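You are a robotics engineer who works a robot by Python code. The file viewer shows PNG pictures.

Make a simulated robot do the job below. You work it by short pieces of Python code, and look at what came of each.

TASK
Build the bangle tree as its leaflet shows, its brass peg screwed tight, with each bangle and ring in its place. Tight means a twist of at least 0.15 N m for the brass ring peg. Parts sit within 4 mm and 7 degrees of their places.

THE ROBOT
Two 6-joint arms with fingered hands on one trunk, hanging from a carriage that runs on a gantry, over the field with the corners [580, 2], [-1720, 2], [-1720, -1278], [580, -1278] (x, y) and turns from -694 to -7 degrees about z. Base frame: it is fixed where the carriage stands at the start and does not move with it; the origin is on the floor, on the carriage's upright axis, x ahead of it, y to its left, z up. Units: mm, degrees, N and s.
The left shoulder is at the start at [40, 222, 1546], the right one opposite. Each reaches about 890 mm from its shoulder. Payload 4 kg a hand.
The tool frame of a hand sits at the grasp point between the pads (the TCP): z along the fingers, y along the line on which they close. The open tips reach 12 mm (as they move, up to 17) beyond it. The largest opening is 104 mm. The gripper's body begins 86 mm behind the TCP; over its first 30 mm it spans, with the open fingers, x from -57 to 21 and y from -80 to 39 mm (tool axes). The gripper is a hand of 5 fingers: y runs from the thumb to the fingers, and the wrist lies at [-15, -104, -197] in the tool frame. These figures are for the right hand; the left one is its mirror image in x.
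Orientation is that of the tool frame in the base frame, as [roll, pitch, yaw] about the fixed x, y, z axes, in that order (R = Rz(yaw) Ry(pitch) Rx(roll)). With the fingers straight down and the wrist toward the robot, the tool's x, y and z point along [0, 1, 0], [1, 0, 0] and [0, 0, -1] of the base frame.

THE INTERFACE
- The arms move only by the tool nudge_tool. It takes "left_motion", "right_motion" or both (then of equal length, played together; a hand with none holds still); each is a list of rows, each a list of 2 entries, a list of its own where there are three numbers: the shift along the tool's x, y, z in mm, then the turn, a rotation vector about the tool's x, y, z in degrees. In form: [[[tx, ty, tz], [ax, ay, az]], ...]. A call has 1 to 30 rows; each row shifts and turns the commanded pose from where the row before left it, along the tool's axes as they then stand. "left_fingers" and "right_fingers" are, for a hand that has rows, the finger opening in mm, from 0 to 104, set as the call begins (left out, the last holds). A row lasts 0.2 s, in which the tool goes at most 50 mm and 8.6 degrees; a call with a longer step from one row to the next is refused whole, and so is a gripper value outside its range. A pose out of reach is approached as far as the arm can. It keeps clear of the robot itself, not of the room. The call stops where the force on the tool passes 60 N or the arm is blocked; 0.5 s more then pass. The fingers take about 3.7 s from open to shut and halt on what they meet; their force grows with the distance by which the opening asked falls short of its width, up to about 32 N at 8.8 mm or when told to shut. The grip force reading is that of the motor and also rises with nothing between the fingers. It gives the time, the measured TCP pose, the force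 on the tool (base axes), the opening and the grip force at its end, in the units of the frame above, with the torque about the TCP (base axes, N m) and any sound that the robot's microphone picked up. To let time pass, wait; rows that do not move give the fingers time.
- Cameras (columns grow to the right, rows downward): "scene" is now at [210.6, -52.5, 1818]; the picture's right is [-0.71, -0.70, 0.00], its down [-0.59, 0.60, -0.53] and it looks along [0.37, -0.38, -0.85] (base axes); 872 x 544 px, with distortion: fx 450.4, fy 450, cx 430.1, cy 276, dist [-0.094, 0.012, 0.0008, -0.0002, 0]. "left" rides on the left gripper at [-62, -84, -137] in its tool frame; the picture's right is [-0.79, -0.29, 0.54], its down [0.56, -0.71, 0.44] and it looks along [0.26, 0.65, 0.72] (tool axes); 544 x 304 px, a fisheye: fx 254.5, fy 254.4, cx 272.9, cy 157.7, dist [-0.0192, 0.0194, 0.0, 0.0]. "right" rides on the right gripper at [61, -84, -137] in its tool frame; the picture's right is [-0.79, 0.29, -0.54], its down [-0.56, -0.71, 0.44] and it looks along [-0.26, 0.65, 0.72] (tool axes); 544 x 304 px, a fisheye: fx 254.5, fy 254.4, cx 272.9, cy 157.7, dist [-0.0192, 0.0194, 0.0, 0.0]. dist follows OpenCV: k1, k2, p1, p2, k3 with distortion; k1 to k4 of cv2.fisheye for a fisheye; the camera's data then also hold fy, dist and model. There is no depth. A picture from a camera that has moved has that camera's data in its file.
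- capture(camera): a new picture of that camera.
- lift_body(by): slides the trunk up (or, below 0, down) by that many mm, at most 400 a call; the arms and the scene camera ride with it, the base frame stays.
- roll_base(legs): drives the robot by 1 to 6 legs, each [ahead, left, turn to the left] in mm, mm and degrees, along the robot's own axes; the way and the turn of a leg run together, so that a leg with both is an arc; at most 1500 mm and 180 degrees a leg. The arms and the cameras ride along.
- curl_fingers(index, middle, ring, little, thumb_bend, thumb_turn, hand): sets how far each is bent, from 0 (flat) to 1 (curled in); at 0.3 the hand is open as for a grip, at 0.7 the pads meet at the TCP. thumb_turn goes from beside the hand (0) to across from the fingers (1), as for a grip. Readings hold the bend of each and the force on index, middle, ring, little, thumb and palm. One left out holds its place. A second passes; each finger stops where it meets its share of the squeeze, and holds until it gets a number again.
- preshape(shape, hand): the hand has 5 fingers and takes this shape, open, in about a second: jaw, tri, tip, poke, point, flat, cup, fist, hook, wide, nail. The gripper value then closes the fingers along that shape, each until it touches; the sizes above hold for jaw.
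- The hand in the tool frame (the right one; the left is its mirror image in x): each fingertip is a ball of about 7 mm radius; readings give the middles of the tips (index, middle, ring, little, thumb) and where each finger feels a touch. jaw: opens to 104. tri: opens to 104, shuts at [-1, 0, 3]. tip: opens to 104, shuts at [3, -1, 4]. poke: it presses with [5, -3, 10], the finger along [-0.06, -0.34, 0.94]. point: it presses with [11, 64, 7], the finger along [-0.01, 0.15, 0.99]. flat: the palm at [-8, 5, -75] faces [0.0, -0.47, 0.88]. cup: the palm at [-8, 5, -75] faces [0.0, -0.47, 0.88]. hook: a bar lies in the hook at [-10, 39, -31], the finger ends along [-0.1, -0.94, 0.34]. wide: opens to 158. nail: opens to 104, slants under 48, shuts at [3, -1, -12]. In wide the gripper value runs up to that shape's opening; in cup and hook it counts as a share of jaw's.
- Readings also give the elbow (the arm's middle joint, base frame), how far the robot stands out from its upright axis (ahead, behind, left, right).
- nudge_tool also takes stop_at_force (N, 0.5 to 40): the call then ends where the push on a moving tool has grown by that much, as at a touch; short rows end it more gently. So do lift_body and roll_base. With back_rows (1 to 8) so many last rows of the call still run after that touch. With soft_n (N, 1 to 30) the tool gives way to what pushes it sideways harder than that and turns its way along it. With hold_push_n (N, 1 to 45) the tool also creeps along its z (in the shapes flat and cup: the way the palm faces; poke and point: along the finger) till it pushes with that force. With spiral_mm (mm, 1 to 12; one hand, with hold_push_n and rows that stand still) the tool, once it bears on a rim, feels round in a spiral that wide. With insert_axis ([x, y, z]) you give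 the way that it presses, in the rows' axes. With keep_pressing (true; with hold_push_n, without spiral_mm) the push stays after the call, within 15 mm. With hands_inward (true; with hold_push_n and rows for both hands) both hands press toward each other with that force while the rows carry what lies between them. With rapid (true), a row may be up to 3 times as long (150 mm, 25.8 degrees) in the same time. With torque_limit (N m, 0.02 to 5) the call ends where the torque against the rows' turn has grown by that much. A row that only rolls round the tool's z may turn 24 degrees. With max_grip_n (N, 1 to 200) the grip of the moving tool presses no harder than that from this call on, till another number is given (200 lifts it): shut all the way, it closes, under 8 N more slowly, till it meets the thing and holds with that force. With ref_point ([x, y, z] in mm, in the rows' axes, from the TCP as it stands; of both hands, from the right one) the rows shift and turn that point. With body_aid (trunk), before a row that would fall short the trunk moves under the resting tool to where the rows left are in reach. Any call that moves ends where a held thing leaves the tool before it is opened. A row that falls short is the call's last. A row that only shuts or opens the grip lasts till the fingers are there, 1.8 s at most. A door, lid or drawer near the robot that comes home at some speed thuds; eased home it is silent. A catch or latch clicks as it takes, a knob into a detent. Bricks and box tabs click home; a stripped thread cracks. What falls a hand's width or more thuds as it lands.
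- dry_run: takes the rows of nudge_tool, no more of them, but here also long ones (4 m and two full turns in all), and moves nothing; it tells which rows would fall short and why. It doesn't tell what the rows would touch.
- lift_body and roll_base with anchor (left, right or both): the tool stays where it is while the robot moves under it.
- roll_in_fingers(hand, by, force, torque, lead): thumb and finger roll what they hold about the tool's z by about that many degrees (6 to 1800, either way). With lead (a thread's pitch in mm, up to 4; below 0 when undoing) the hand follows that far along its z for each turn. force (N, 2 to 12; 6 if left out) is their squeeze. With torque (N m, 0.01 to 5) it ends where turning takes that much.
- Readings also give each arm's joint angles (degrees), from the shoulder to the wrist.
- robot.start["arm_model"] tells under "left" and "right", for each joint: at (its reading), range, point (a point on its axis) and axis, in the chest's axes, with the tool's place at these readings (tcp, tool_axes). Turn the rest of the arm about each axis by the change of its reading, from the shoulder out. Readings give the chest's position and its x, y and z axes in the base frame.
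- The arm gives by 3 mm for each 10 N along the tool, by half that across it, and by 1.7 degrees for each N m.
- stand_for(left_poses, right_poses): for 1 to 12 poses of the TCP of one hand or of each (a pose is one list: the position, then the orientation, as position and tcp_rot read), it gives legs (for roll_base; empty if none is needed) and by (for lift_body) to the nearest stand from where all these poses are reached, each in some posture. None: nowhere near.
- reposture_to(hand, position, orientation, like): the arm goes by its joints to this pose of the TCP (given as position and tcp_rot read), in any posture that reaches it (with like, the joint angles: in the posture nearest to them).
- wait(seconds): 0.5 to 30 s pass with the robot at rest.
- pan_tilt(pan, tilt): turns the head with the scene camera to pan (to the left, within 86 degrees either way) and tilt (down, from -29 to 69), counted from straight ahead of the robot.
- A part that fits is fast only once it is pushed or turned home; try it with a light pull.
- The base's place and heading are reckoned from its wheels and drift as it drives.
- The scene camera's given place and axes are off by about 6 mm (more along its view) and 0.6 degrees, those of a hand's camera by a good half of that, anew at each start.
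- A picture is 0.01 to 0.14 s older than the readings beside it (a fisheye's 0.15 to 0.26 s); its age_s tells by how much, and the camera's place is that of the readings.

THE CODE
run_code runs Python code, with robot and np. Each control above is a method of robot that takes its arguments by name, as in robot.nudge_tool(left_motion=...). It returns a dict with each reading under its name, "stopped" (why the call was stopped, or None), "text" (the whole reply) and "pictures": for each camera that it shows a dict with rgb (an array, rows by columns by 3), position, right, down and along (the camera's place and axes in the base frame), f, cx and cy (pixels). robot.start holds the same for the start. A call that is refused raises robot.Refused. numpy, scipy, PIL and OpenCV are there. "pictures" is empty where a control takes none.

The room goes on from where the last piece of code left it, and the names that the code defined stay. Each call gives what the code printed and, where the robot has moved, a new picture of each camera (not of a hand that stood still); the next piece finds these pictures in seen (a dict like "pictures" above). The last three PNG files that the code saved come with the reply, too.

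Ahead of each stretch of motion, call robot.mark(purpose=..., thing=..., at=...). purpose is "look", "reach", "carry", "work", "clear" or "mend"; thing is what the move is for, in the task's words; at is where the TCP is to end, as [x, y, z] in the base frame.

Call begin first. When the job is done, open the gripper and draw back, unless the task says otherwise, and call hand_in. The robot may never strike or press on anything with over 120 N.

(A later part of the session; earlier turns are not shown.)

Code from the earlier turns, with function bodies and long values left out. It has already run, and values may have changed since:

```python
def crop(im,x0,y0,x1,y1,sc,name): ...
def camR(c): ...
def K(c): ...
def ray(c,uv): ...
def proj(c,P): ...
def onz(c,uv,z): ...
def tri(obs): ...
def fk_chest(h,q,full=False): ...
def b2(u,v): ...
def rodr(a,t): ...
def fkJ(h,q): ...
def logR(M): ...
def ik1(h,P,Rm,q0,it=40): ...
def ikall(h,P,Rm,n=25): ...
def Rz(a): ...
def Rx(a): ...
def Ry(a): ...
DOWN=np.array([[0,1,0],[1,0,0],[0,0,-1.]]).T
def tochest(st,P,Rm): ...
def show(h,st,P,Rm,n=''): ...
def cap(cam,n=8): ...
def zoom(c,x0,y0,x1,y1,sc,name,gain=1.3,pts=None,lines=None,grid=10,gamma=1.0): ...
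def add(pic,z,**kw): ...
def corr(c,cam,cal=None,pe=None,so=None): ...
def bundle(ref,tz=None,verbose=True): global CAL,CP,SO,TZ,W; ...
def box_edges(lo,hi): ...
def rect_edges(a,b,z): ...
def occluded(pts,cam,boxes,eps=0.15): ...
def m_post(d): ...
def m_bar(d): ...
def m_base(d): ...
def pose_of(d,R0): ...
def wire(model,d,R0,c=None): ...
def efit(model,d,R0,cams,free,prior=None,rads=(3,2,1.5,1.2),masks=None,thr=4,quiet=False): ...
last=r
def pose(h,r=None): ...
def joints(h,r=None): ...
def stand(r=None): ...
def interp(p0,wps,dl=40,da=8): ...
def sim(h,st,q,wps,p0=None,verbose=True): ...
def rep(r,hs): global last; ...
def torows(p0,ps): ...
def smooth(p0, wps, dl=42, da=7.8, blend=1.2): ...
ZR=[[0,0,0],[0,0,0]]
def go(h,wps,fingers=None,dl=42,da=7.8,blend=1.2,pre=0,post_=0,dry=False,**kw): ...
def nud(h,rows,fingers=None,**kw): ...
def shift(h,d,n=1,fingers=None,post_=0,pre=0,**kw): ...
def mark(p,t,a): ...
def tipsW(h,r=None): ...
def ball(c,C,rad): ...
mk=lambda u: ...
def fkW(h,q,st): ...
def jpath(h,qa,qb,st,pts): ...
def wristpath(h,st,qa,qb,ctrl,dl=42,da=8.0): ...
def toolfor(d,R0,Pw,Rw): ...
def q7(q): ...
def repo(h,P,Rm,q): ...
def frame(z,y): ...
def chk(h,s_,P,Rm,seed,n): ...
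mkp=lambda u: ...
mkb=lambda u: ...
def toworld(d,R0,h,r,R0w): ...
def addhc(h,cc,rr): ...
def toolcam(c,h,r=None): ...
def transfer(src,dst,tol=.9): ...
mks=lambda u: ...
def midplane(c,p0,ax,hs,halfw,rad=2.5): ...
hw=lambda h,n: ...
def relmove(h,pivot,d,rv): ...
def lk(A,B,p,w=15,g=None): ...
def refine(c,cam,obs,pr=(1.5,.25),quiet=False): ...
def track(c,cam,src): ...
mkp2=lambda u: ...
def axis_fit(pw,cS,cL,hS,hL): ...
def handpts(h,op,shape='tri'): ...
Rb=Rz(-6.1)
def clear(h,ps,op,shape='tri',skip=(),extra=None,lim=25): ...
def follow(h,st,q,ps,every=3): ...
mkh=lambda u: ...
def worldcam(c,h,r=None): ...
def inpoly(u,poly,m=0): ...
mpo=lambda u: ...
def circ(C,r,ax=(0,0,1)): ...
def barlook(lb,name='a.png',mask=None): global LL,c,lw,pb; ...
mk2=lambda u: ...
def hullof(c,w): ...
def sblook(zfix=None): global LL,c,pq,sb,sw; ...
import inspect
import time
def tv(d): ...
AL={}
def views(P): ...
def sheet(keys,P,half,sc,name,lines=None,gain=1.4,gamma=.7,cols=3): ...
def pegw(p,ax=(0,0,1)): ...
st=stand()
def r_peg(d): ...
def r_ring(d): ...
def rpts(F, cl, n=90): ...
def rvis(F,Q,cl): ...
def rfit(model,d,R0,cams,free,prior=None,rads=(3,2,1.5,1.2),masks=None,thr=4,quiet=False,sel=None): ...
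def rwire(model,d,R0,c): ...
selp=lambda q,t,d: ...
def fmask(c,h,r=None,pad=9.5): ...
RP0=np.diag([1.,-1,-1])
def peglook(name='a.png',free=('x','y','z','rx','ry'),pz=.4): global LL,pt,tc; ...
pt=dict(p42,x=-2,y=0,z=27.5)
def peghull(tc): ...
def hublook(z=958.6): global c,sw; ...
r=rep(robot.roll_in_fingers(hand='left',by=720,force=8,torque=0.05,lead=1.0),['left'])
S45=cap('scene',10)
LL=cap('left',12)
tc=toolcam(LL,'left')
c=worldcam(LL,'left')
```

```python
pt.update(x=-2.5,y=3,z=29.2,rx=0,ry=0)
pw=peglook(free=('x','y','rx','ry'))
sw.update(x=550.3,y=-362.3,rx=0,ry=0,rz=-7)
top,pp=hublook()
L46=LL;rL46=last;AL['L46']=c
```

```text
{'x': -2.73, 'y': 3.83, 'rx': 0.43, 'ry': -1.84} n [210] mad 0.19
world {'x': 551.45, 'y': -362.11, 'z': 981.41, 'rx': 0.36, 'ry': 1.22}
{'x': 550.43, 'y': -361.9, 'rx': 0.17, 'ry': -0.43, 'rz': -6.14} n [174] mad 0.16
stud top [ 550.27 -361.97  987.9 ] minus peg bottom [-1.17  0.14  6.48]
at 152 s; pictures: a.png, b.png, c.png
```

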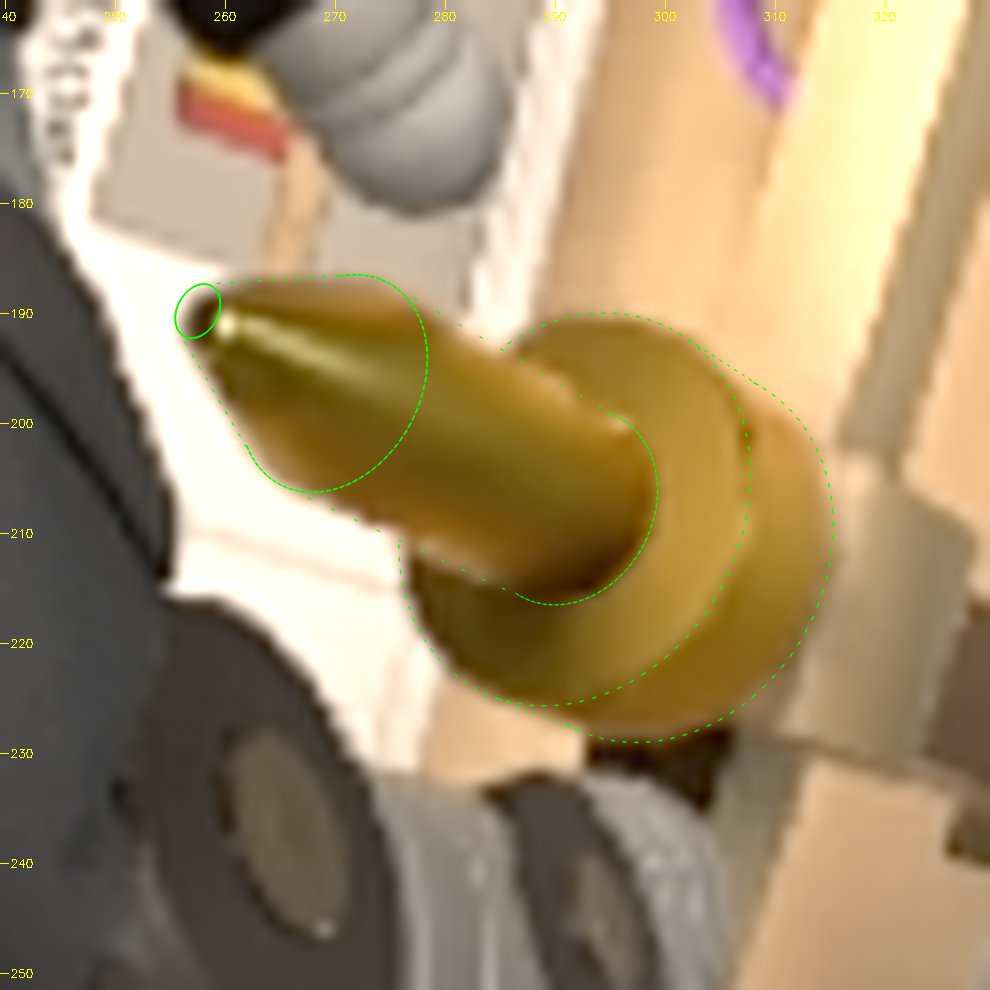

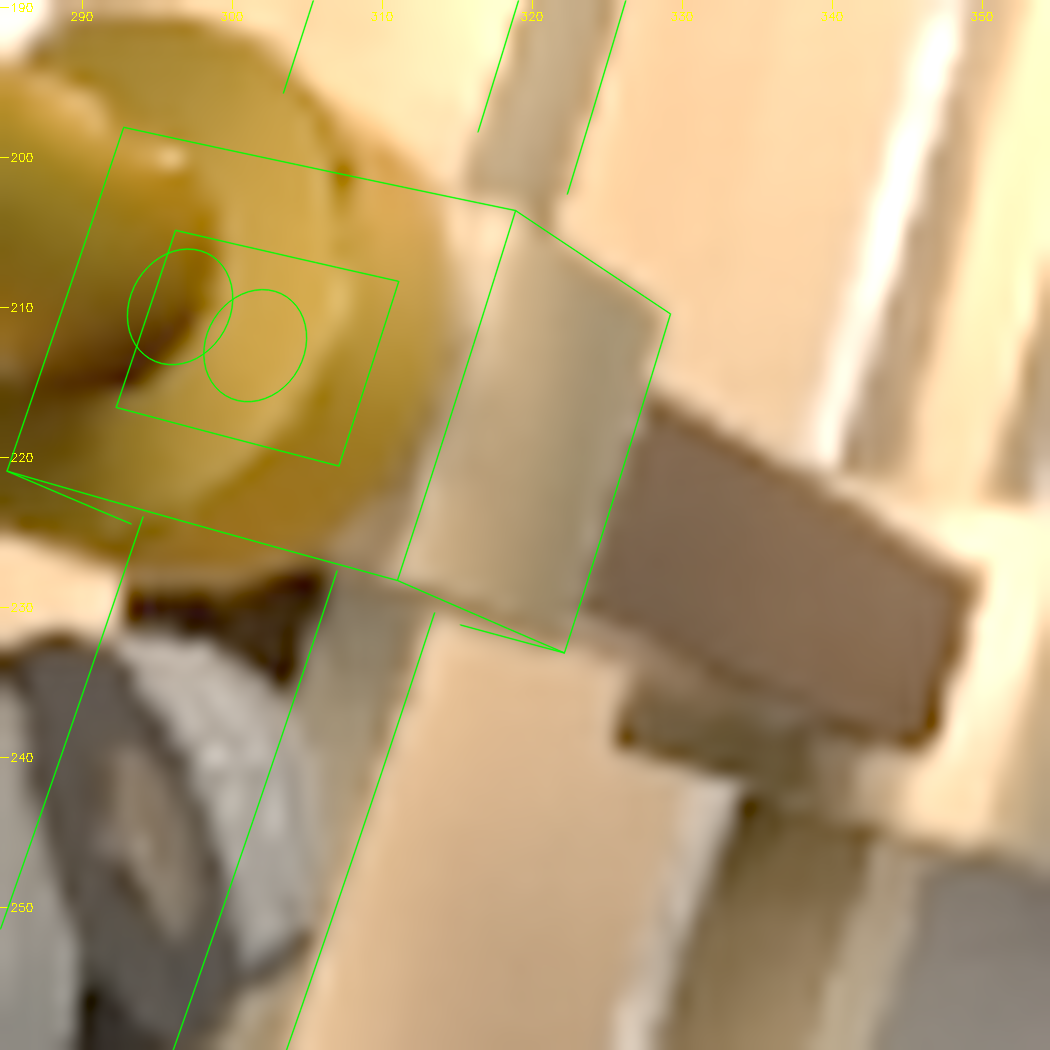

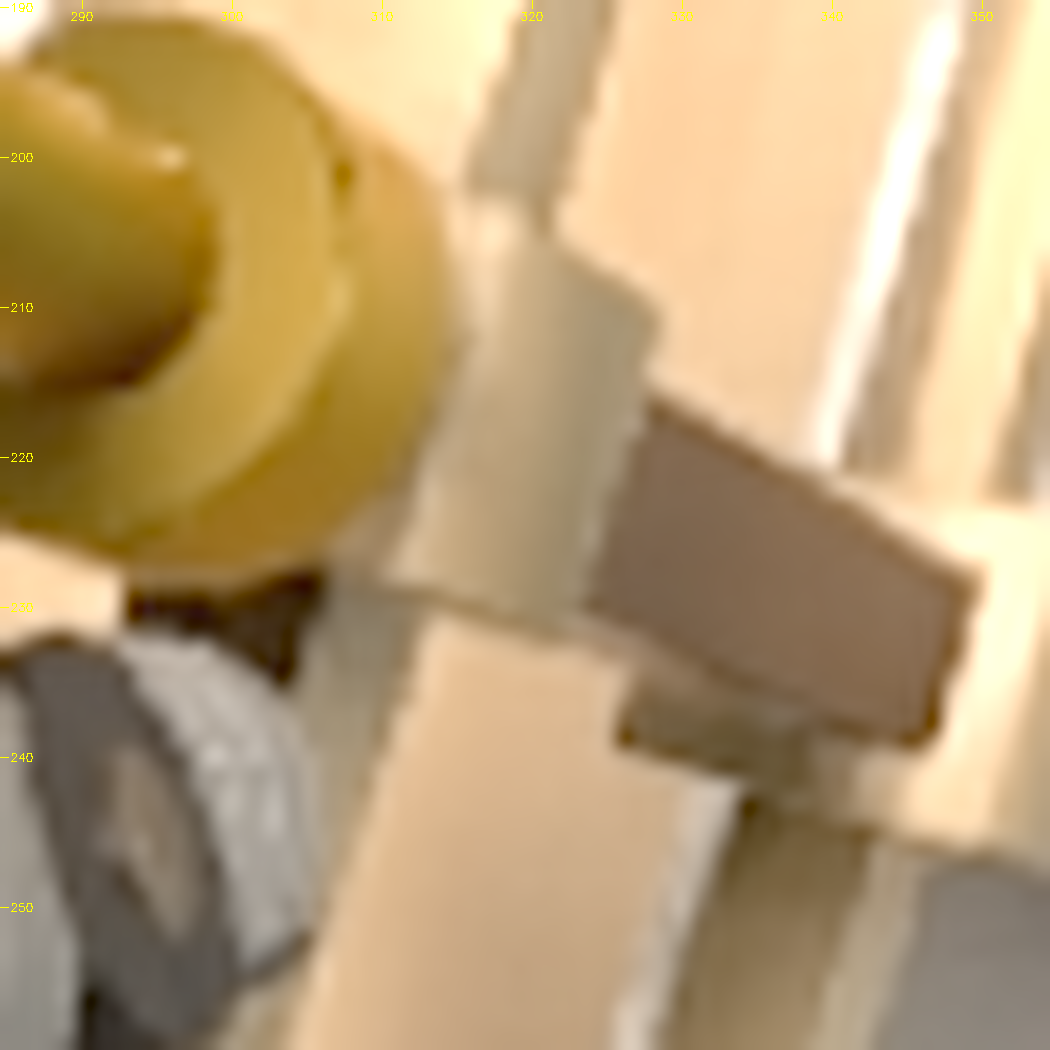

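```python
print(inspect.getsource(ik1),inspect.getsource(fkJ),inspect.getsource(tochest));print(robot.start['arm_model']['left'])
t=time.time();ik1('left',*tochest(st,np.array([551,-361,992.]),DOWN),joints('left'));print(time.time()-t)
```

```text
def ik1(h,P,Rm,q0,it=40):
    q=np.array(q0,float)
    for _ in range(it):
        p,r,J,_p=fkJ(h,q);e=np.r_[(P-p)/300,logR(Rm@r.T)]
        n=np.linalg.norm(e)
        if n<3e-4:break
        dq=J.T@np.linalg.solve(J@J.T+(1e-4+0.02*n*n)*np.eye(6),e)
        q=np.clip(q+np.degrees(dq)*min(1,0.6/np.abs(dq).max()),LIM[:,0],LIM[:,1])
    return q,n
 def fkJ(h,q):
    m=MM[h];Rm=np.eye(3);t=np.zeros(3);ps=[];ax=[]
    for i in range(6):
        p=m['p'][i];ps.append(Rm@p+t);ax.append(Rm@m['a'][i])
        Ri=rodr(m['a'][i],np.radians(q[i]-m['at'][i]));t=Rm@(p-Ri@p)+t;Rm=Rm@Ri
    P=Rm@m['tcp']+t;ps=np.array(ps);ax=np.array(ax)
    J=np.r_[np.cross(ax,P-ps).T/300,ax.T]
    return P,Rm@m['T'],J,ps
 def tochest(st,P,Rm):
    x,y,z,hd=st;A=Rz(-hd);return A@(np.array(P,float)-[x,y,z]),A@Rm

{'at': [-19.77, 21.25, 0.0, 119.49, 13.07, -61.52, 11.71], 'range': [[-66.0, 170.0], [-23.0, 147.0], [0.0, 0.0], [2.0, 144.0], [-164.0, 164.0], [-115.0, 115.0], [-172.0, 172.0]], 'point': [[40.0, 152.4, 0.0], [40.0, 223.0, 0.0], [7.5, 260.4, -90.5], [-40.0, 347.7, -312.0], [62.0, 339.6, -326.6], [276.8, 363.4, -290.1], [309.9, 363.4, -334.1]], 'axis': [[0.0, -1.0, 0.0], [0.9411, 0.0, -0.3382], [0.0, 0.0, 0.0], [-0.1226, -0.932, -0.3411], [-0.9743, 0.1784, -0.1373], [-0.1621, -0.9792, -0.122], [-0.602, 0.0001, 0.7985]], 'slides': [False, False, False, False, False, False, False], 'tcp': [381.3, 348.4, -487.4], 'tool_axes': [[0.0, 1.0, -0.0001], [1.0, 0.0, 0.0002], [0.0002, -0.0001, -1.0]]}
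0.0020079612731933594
at 152 s; pictures: none, as the robot has not moved
```

```python
SEED=np.array([25,5,80,0,-70,0.])
def marg(h,s_,P,Rm,seeds=None):
    best=(-99,None)
    for sd in (seeds or [SEED]):
        q,e=ik1(h,*tochest(s_,P,Rm),sd)
        if e>2e-3: continue
        m=min((q[1]+10)*2,q[4]+115,-q[4]-15,q[2]-20,140-q[2],160-abs(q[3]),168-abs(q[5]),q[0]+60)
        if m>best[0]:best=(m,q)
    return best
def hangR(h,phi): # phi: wrist raised
    sg=1 if h=='left' else -1
    return Rb@frame((0,-sg,0),(np.cos(np.radians(phi)),0,-np.sin(np.radians(phi))))
post=np.array([550.5,-361.6,0])
HP=dict(yellow=post+Rb@[0,40,943],red=post+Rb@[0,49,852],purple=post+Rb@[0,-40,943],teal=post+Rb@[0,-49,852])
BP=dict(yellow=np.array([513,-650,771.]),red=np.array([618,-618,771.]),purple=np.array([655,-509,771.]),teal=np.array([519,-507,771.]))
HS=[np.array([30,20,70,90,-90,0.]),np.array([30,20,70,-90,-90,0.]),np.array([30,20,70,90,-90,-60.]),np.array([30,20,70,90,-90,60.])]
for s_ in [(19,-606,1296,0),(19,-700,1296,0),(80,-700,1296,0),(130,-700,1296,0),(80,-700,1380,0),(130,-700,1380,0),(80,-700,1460,0),(80,-606,1296,-12),(80,-750,1296,0),(19,-606,1400,0),(19,-700,1400,0),(19,-750,1400,0)]:
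    print(s_)
    print('  screw',[y for y in range(-150,100,10) if marg('left',s_,np.array([551,-361,992.]),Rz(y)@DOWN)[0]>1])
    for n in ('yellow','red'):
        print('  pick',n,{y:round(marg('left',s_,BP[n],Rz(y)@DOWN)[0]) for y in range(-90,1,15)})
        print('  hang',n,{p:round(marg('left',s_,HP[n]+[5,45,10],hangR('left',p),HS)[0]) for p in range(0,91,15)})
```

```text
(19, -606, 1296, 0)
  screw [-70, -60, -50, -40, -30, -20, -10, 0]
  pick yellow {-90: -99, -75: -99, -60: -99, -45: -99, -30: -99, -15: -99, 0: -99}
  hang yellow {0: 36, 15: 40, 30: 38, 45: 31, 60: 22, 75: 12, 90: 2}
  pick red {-90: -99, -75: -14, -60: -19, -45: -24, -30: -99, -15: -99, 0: -99}
  hang red {0: -99, 15: -99, 30: 15, 45: 22, 60: 20, 75: 3, 90: -99}
(19, -700, 1296, 0)
  screw [-80, -70, -60, -50, -40, -30, -20, -10, 0, 10, 20, 30, 40, 50, 60, 70, 80, 90]
  pick yellow {-90: -10, -75: -13, -60: -18, -45: -24, -30: -99, -15: -99, 0: -99}
  hang yellow {0: -99, 15: -99, 30: 17, 45: 19, 60: 13, 75: -99, 90: -99}
  pick red {-90: 3, -75: 3, -60: -1, -45: -6, -30: -12, -15: -18, 0: -23}
  hang red {0: -99, 15: -99, 30: -99, 45: -99, 60: -99, 75: -99, 90: -99}
(80, -700, 1296, 0)
  screw [-90, -80, -70, -60, -50, -40, -30, -20, -10, 0, 10, 20, 30, 40, 50, 60, 70, 80]
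  pick yellow {-90: -16, -75: -19, -60: -25, -45: -99, -30: -99, -15: -99, 0: -99}
  hang yellow {0: 24, 15: 31, 30: 31, 45: 27, 60: 19, 75: 9, 90: -99}
  pick red {-90: 1, -75: -1, -60: -5, -45: -11, -30: -18, -15: -25, 0: -99}
  hang red {0: -99, 15: -99, 30: -99, 45: -99, 60: -99, 75: -99, 90: -99}
(130, -700, 1296, 0)
  screw [-100, -90, -80, -70, -60, -50, -40, -30, -20, -10, 0, 10, 20, 30, 40, 50, 60, 70]
  pick yellow {-90: -22, -75: -26, -60: -99, -45: -99, -30: -99, -15: -99, 0: -99}
  hang yellow {0: 17, 15: 22, 30: 29, 45: 35, 60: 28, 75: 17, 90: 4}
  pick red {-90: -3, -75: -5, -60: -9, -45: -16, -30: -24, -15: -99, 0: -99}
  hang red {0: -99, 15: -99, 30: 23, 45: 26, 60: 21, 75: 13, 90: 4}
(80, -700, 1380, 0)
  screw [-90, -80, -70, -60, -50, -40, -30, -20, -10, 0, 10, 20, 30, 40, 50, 60, 70, 80, 90]
  pick yellow {-90: -9, -75: -11, -60: -16, -45: -21, -30: -99, -15: -99, 0: -99}
  hang yellow {0: -99, 15: -99, 30: -99, 45: 17, 60: 18, 75: 2, 90: -99}
  pick red {-90: 4, -75: 3, -60: 0, -45: -5, -30: -11, -15: -17, 0: -21}
  hang red {0: -99, 15: -99, 30: -99, 45: -99, 60: -99, 75: -99, 90: -99}
(130, -700, 1380, 0)
  screw [-100, -90, -80, -70, -60, -50, -40, -30, -20, -10, 0, 10, 20, 30, 40, 50, 60, 70, 80, 90]
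  pick yellow {-90: -13, -75: -16, -60: -20, -45: -99, -30: -99, -15: -99, 0: -99}
  hang yellow {0: -99, 15: 19, 30: 29, 45: 28, 60: 23, 75: 15, 90: 5}
  pick red {-90: 1, -75: 0, -60: -4, -45: -9, -30: -15, -15: -22, 0: -99}
  hang red {0: -99, 15: -99, 30: -99, 45: -99, 60: -99, 75: -99, 90: -99}
(80, -700, 1460, 0)
  screw [-100, -90, -80, -70, -60, -50, -40, -30, -20, -10, 0, 10, 20, 30, 40, 50, 60, 70, 80, 90]
  pick yellow {-90: -3, -75: -5, -60: -8, -45: -13, -30: -18, -15: -23, 0: -24}
  hang yellow {0: -99, 15: -99, 30: -99, 45: -99, 60: -99, 75: -99, 90: -99}
  pick red {-90: -99, -75: -99, -60: -99, -45: 0, -30: -5, -15: -10, 0: -10}
  hang red {0: -99, 15: -99, 30: -99, 45: -99, 60: -99, 75: -99, 90: -99}
(80, -606, 1296, -12)
  screw [-110, -100, -90, -80, -70, -60, -50, -40, -30, 0, 10, 20, 30, 40, 50, 60]
  pick yellow {-90: -20, -75: -25, -60: -99, -45: -99, -30: -99, -15: -99, 0: -99}
  hang yellow {0: -99, 15: -2, 30: 4, 45: 13, 60: 25, 75: 35, 90: 28}
  pick red {-90: 3, -75: 0, -60: -6, -45: -13, -30: -20, -15: -99, 0: -99}
  hang red {0: 13, 15: 17, 30: 24, 45: 34, 60: 43, 75: 33, 90: 21}
(80, -750, 1296, 0)
  screw [-90, -80, -70, -60, -50, -40, -30, -20, -10, 0, 10, 20, 30, 40, 50, 60, 70]
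  pick yellow {-90: -1, -75: -4, -60: -9, -45: -16, -30: -25, -15: -99, 0: -99}
  hang yellow {0: -99, 15: -99, 30: 20, 45: 17, 60: 11, 75: 3, 90: -99}
  pick red {-90: 12, -75: 11, -60: 8, -45: 2, -30: -5, -15: -12, 0: -19}
  hang red {0: -99, 15: -99, 30: -99, 45: -99, 60: -99, 75: -99, 90: -99}
(19, -606, 1400, 0)
  screw [-90, -80, -70, -60, -50, -40, -30, -20, -10, 0, 10]
  pick yellow {-90: -19, -75: -23, -60: -99, -45: -99, -30: -99, -15: -99, 0: -99}
  hang yellow {0: -99, 15: -99, 30: 9, 45: 19, 60: 18, 75: -99, 90: -99}
  pick red {-90: -99, -75: -99, -60: -99, -45: -99, -30: -99, -15: -99, 0: -99}
  hang red {0: -99, 15: -99, 30: -99, 45: -99, 60: -99, 75: -99, 90: -99}
(19, -700, 1400, 0)
  screw [-90, -80, -70, -60, -50, -40, -30, -20, -10, 0, 10, 20, 30, 40, 50, 60, 70, 80, 90]
  pick yellow {-90: -3, -75: -5, -60: -9, -45: -14, -30: -20, -15: -25, 0: -99}
  hang yellow {0: -99, 15: -99, 30: -99, 45: -99, 60: -99, 75: -99, 90: -99}
  pick red {-90: -99, -75: -99, -60: -99, -45: 0, -30: -5, -15: -10, 0: -13}
  hang red {0: -99, 15: -99, 30: -99, 45: -99, 60: -99, 75: -99, 90: -99}
(19, -750, 1400, 0)
  screw [-100, -90, -80, -70, -60, -50, -40, -30, -20, -10, 0, 10, 20, 30, 40, 50, 60, 70, 80, 90]
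  pick yellow {-90: 6, -75: 5, -60: 2, -45: -3, -30: -9, -15: -15, 0: -20}
  hang yellow {0: -99, 15: -99, 30: -99, 45: -99, 60: -99, 75: -99, 90: -99}
  pick red {-90: -99, -75: -99, -60: -99, -45: 9, -30: 4, -15: -2, 0: -6}
  hang red {0: -99, 15: -99, 30: -99, 45: -99, 60: -99, 75: -99, 90: -99}
at 152 s; pictures: none, as the robot has not moved
```

```python
from scipy.optimize import minimize
def marg2(h,s_,P,Rm,sd):
    q,e=ik1(h,*tochest(s_,P,Rm),sd,25)
    m=min((q[1]+10)*2,q[4]+115,-q[4]-15,(q[2]-20)*.6,140-q[2],160-abs(q[3]),168-abs(q[5]),q[0]+60)
    return m-300*e*(e>2e-3),q
def jobs(x,v=False):
    s_=tuple(x[:4]*[10,10,10,1]);o=[]
    for P,Rm,sd in [(BP['yellow'],Rz(np.clip(x[4],-70,0))@DOWN,SEED),(BP['red'],Rz(np.clip(x[5],-30,20))@DOWN,SEED),(HP['yellow']+[5,45,10],hangR('left',np.clip(x[6],10,70)),HS[0]),(HP['red']+[5,45,8],hangR('left',np.clip(x[7],20,50)),HS[0])]:
        m,q=marg2('left',s_,P,Rm,sd);o.append(m)
        if v:print(round(m),q.round())
    return -min(o)
for x0 in ([0,-65,125,-20,-60,-25,45,45],[-5,-60,120,-25,-60,-25,45,45]):
    o=minimize(jobs,np.array(x0,float),method='Nelder-Mead',options=dict(maxfev=350,initial_simplex=np.vstack([x0,x0+6*np.eye(8)])));print(o.x.round(1),o.fun);jobs(o.x,True)
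```

```text
[-15.9 -53.1 111.3 -31.6 -98.5  -8.1  78.3  94. ] -24.68155406994626
25 [ 37.   6.  84.  28. -90. -33.]
25 [ 46.   2.  61. -12. -72.  22.]
27 [ 16.  78.  65. 125. -83.  83.]
25 [  4.  73.  61. 135. -67.  51.]
[-15.5 -53.2 111.1 -29.7 -65.  -32.1  55.8  53.6] -25.486333420124236
25 [ 37.   3.  84.  23. -90. -30.]
26 [ 47.   4.  63.   5. -72.  -2.]
25 [  8.  81.  70. 135. -69.  68.]
25 [  9.  70.  62. 129. -69.  54.]
at 152 s; pictures: none, as the robot has not moved
```

```python
for s_ in [(-155,-532,1296,-30),(-155,-532,1400,-30),(-155,-532,1480,-30),(-90,-600,1296,-22),(-90,-600,1400,-22),(-40,-640,1296,-16),(-40,-640,1400,-16)]:
    q=SEED;o={}
    for y in range(-120,100,15):
        m,q=marg2('left',s_,np.array([551,-361,992.]),Rz(y)@DOWN,SEED);o[y]=round(m)
    print(s_,o)
for hd in (-12,-16,-22):
    f=lambda x,v=False:jobs(np.r_[x[:3],hd,x[3:]],v);x0=np.array([-4,-65,115,-60,-25,45,45.])
    o=minimize(f,x0,method='Nelder-Mead',options=dict(maxfev=250,initial_simplex=np.vstack([x0,x0+5*np.eye(7)])));print(hd,o.x.round(1),o.fun);f(o.x,True)
```

```text
(-155, -532, 1296, -30) {-120: -26, -105: 5, -90: 16, -75: 28, -60: 37, -45: 41, -30: 37, -15: 34, 0: 27, 15: 20, 30: 15, 45: 10, 60: 5, 75: -1, 90: -33}
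(-155, -532, 1400, -30) {-120: 2, -105: 15, -90: 24, -75: 33, -60: 38, -45: 42, -30: 44, -15: 45, 0: 42, 15: 36, 30: 30, 45: 24, 60: 18, 75: 12, 90: 8}
(-155, -532, 1480, -30) {-120: -47, -105: -26, -90: 15, -75: 24, -60: 30, -45: 35, -30: 37, -15: 38, 0: 37, 15: 36, 30: 33, 45: 30, 60: 25, 75: 20, 90: 12}
(-90, -600, 1296, -22) {-120: -54, -105: 3, -90: 14, -75: 27, -60: 37, -45: 33, -30: 29, -15: 26, 0: 26, 15: 19, 30: 13, 45: 8, 60: 3, 75: -13, 90: -50}
(-90, -600, 1400, -22) {-120: 2, -105: 10, -90: 21, -75: 32, -60: 42, -45: 43, -30: 39, -15: 37, 0: 37, 15: 35, 30: 29, 45: 23, 60: 17, 75: 11, 90: 5}
(-40, -640, 1296, -16) {-120: -73, -105: 0, -90: 12, -75: 25, -60: 34, -45: 28, -30: 24, -15: 21, 0: 21, 15: 17, 30: 12, 45: 7, 60: 3, 75: -13, 90: -52}
(-40, -640, 1400, -16) {-120: -14, -105: 7, -90: 19, -75: 30, -60: 40, -45: 38, -30: 34, -15: 32, 0: 31, 15: 33, 30: 29, 45: 24, 60: 18, 75: 11, 90: 5}
-12 [  4.4 -73.3 118.6 -64.8 -29.5  52.4  40.1] -16.291944271003615
16 [  5.  -2. 119.  27. -99. -43.]
17 [ 14.  -1. 105.   9. -83. -16.]
16 [ -3.  80.  65. 144. -82.  43.]
16 [ 11.  63.  47. 130. -88.  24.]
-16 [ -1.2 -69.3 117.3 -64.9 -26.6  50.4  45.1] -18.086073400166896
18 [ 13.  -1. 111.  26. -97. -39.]
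18 [ 21.  -1.  95.   6. -80. -10.]
18 [  1.  79.  65. 142. -78.  46.]
18 [ 13.  63.  50. 127. -85.  34.]
-22 [ -9.4 -63.3 113.1 -61.1 -17.   46.3  45.1] -19.652704129828805
20 [ 25.   1. 100.  24. -95. -31.]
20 [ 34.   0.  81.  -3. -78.   5.]
21 [  8.  79.  65. 139. -74.  51.]
20 [ 16.  66.  53. 126. -80.  42.]
at 152 s; pictures: none, as the robot has not moved
```

```python
zoom(CP['S0'],0,0,872,544,1.6,'a.png',gain=1.3,grid=0,pts=[(-69,-1064,818),(-69,-1064,0),(303,-1027,818),(-438,-995,1176),(-438,-995,0),(-130,-560,0)])
print(last['robot x, y, heading'])
```

```text
[23.2, -604.5, 0.1]
at 152 s; pictures: a.png
```

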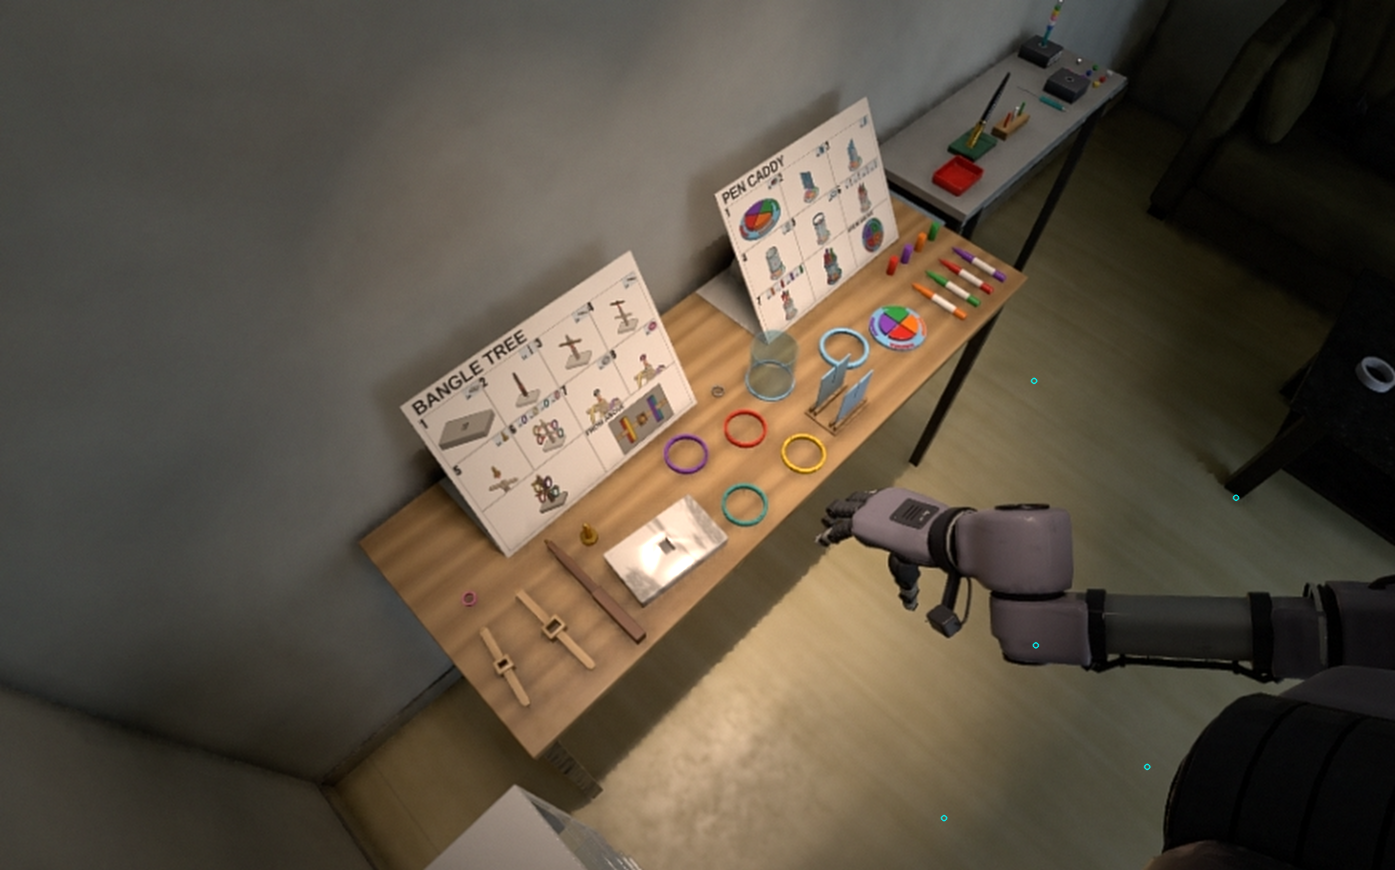

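```python
def leg_to(x,y,hd):
    x0,y0,h0=last['robot x, y, heading'];th=hd-h0;v=Rz(-h0-th/2)@np.array([x-x0,y-y0,0])/np.sinc(th/360);return [round(float(v[0]),1),round(float(v[1]),1),round(float(th),1)]
mark('reach','brass peg',(551,-360,992))
lg=leg_to(-126,-559,-27);print(lg)
rep(robot.roll_base(legs=[lg],anchor='left'),['left'])
rep(robot.pan_tilt(pan=32,tilt=52),['left']);print(stand(),last['robot x, y, heading'])
pt.update(z=pose('left')[0][2]-982.3)
pw=peglook(free=('x','y','rx','ry'))
```

```text
[-157.2, 9.6, -27.1]
t 156.8 stopped: None
  left [549.6, -355.8, 1010.9] [-179.2, -1.4, 38.1] F [-0.4, -0.1, 0.5] M [0.01, -0.01, 0.02] open 40.8 grip 0.1 [0.0, 0.1, 0.0, 0.0, 0.1, 0.1] 
   tips [[-7.5, 27.1, 4.4], [9.6, -4.6, -47.1], [26.2, -6.9, -54.4], [42.0, -9.9, -62.7], [-0.4, -29.4, 2.4]] q [15.4, 56.1, 0.0, 101.6, 67.3, -76.3, -14.8]
t 158.1 stopped: None
  left [549.3, -356.2, 1010.8] [-179.2, -1.3, 38.0] F [0.1, -0.1, 0.3] M [0.01, -0.01, 0.0] open 40.8 grip 0.0 [0.0, 0.1, 0.1, 0.0, 0.0, 0.0] 
   tips [[-7.5, 27.1, 4.4], [9.6, -4.6, -47.1], [26.2, -6.9, -54.4], [42.0, -9.9, -62.7], [-0.4, -29.4, 2.4]] q [15.4, 56.0, 0.0, 101.6, 67.3, -76.3, -14.8]
(-129.7, -561.6, 1296.0, np.float64(-26.65473591076119)) [-127.1, -559.5, -27.1]
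{'x': -3.44, 'y': 6.41, 'rx': 0.24, 'ry': -1.59} n [210] mad 0.18
world {'x': 550.81, 'y': -362.66, 'z': 982.14, 'rx': 0.65, 'ry': 0.87}
at 158 s; pictures: scene, right, a.png
```

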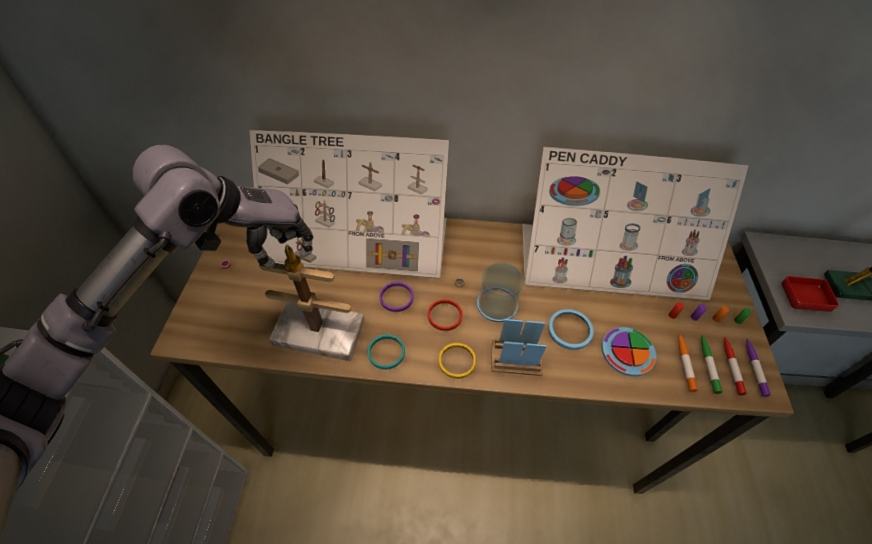

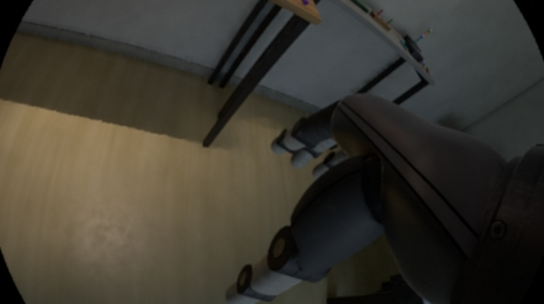

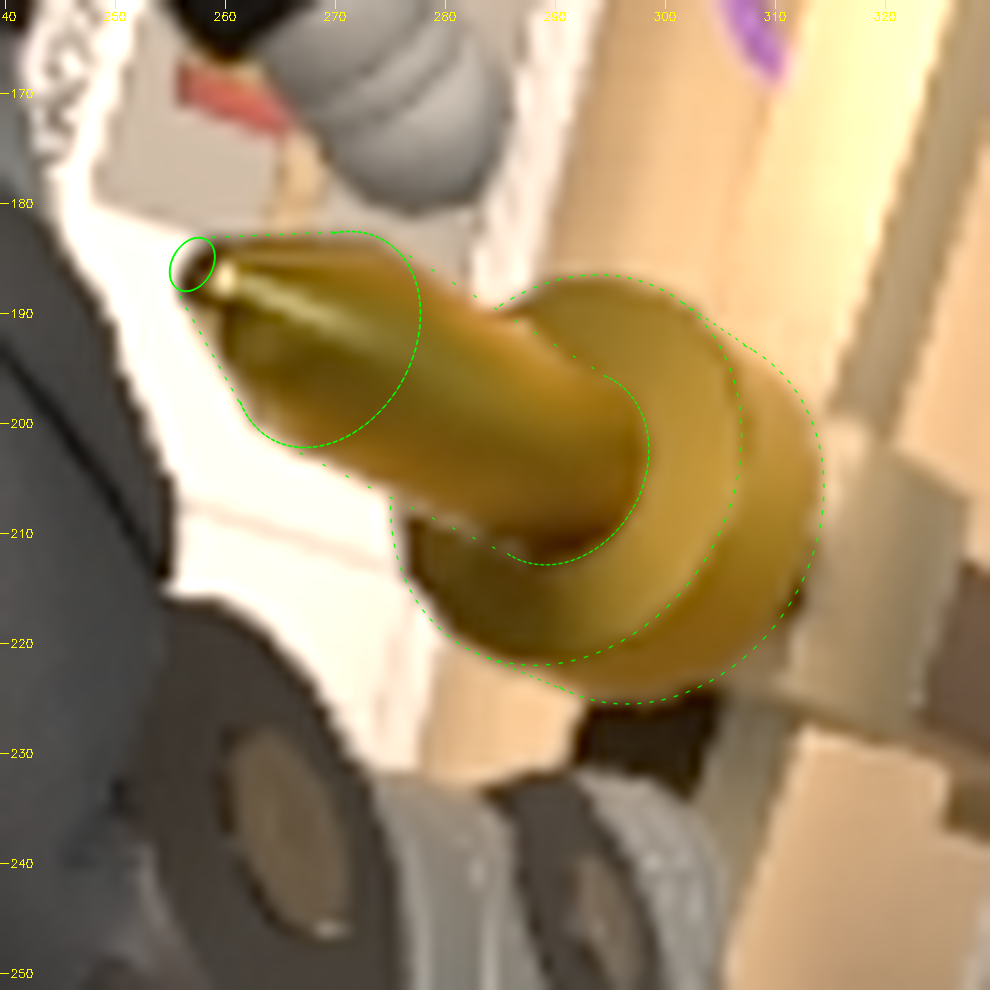

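```python
ref=np.array([-3.5,-1.2,0.])
P0,R0_=pose('left');A0=(P0+R0_@ref,R0_)
axis=np.array([550.4,-362.1,991.5])
ps=smooth(A0,[(axis+[0,0,12],Rz(-46)@DOWN),(axis,Rz(-34)@DOWN)],dl=8,da=7.8,blend=.8)
rows=torows(A0,ps)+[[[0,0,0],[0,0,-14]]]*6
print(len(rows));print(robot.dry_run(left_motion=rows+[[[0,0,0],[0,0,10]]]*15)['text'])
mark('reach','brass peg',axis-Rz(50)@DOWN@ref)
nud('left',rows+[ZR]*2,ref_point=ref.tolist())
pt.update(x=-3.2,y=-.3,rx=0,ry=0,z=pose('left')[0][2]-982.3)
pw=peglook(free=('x','y','rx','ry'))
```

```text
10
every row is in reach
left fingertips at the last pose, as now bent (base frame): [[542.0, -385.0, 988.0], [565.0, -357.0, 1039.0], [581.0, -357.0, 1047.0], [598.0, -357.0, 1054.0], [559.0, -331.0, 989.0]]
t 160.6 stopped: None
  left [548.4, -357.9, 992.3] [179.9, 0.3, 140.2] F [-0.9, 0.3, -0.7] M [-0.02, -0.02, 0.01] open 40.4 grip 0.1 [0.1, 0.1, 0.0, 0.1, 0.0, 0.0] 
   tips [[-7.5, 27.1, 4.4], [9.6, -4.6, -47.1], [26.2, -6.9, -54.4], [42.0, -9.9, -62.7], [-0.4, -29.4, 2.4]] q [27.1, 19.2, 0.0, 94.4, -18.3, -107.9, 62.0]
   | left_mean force: [-0.55, 0.57, -0.1]
   | right_mean force: [0.11, 0.02, 0.18]
   | left joints allow a turn about the tool's z of: [160.0, -20.0]
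{'x': -3.42, 'y': -1.51, 'rx': 0.68, 'ry': 1.06} n [209] mad 0.20
world {'x': 550.11, 'y': -361.27, 'z': 982.32, 'rx': 0.04, 'ry': 0.96}
at 161 s; pictures: scene, left, a.png
```

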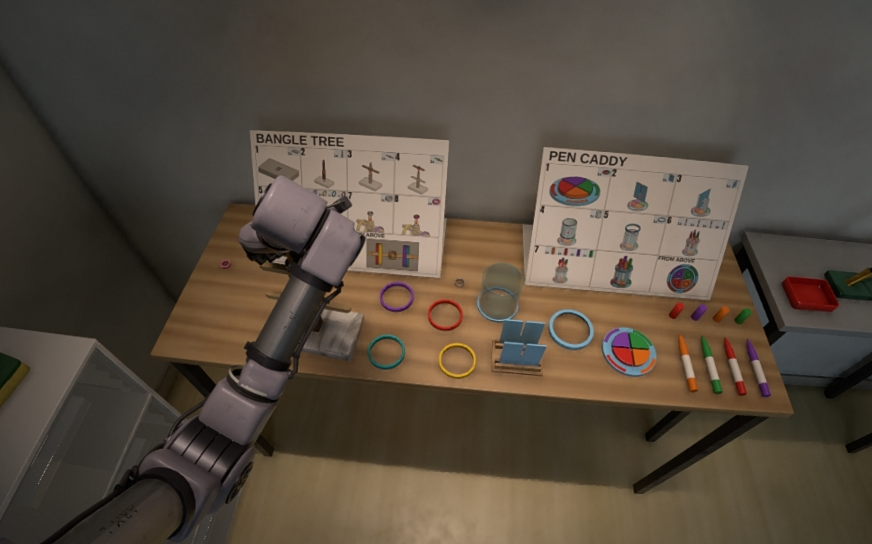

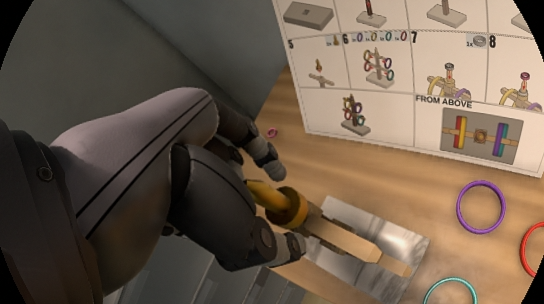

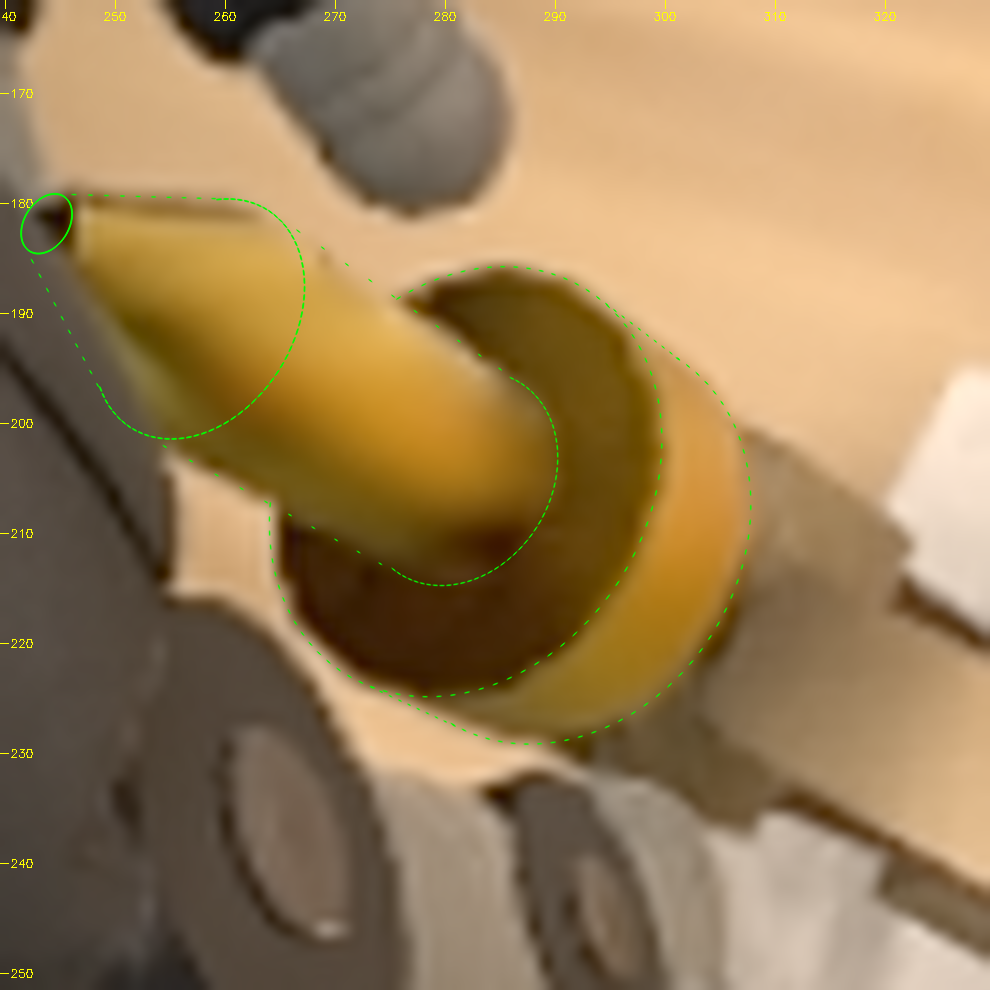

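```python
L47=LL;rL47=last;AL['L47']=worldcam(LL,'left')
mark('work','brass peg',axis-Rz(-94)@DOWN@ref)
nud('left',[ZR],fingers=0,max_grip_n=9)
nud('left',[[[0,0,.7],[0,0,6]]]+[[[0,0,.04],[0,0,12]]]*11+[[[0,0,0],[0,0,6]]]+[ZR]*2,ref_point=ref.tolist(),torque_limit=0.08)
pw=peglook(free=('x','y','rx','ry'))
```

```text
t 162.3 stopped: None
  left [548.7, -358.0, 992.4] [179.9, 0.2, 140.0] F [-0.5, 0.7, 0.2] M [-0.02, 0.0, 0.02] open 22.1 grip 9.6 [7.7, 0.0, 0.1, 0.0, 7.7, 0.1] 
   tips [[-6.9, 16.8, 3.8], [9.9, -4.3, -52.6], [25.6, -7.4, -60.6], [42.0, -9.8, -65.8], [1.4, -18.4, 2.3]] q [27.1, 19.2, 0.0, 94.3, -18.3, -107.9, 61.9]
   | left_mean force: [-0.02, -0.12, 0.08]
   | left_touch: [[-6.1, 13.5, 4.0], -, -, -, [-1.5, -11.3, 3.1]]
   | right_mean force: [0.12, 0.1, 0.01]
   | left joints allow a turn about the tool's z of: [160.0, -20.0]
t 165.5 stopped: None
  left [554.5, -362.7, 991.1] [180.0, -0.1, -4.1] F [0.1, 0.2, 0.4] M [0.0, 0.01, 0.04] open 22.1 grip 9.1 [8.3, 0.1, 0.0, 0.0, 8.3, 0.0] 
   tips [[-6.9, 16.8, 3.8], [10.3, -1.9, -59.4], [26.8, -4.3, -66.0], [43.2, -6.6, -69.4], [0.3, -17.6, 2.9]] q [35.5, 44.2, 0.0, 76.4, 76.0, -103.1, -65.3]
   | left_mean force: [0.09, 0.4, 0.46]
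   | left_touch: [[-6.2, 13.1, 3.7], -, -, -, [-1.5, -14.2, 2.9]]
   | right_mean force: [0.02, 0.06, -0.11]
   | left joints allow a turn about the tool's z of: [10.0, -160.0]
{'x': -3.53, 'y': 0.89, 'rx': 1.04, 'ry': 0.11} n [122] mad 0.20
world {'x': 550.93, 'y': -363.34, 'z': 981.09, 'rx': 1.02, 'ry': -0.28}
at 165 s; pictures: scene, left, a.png
```

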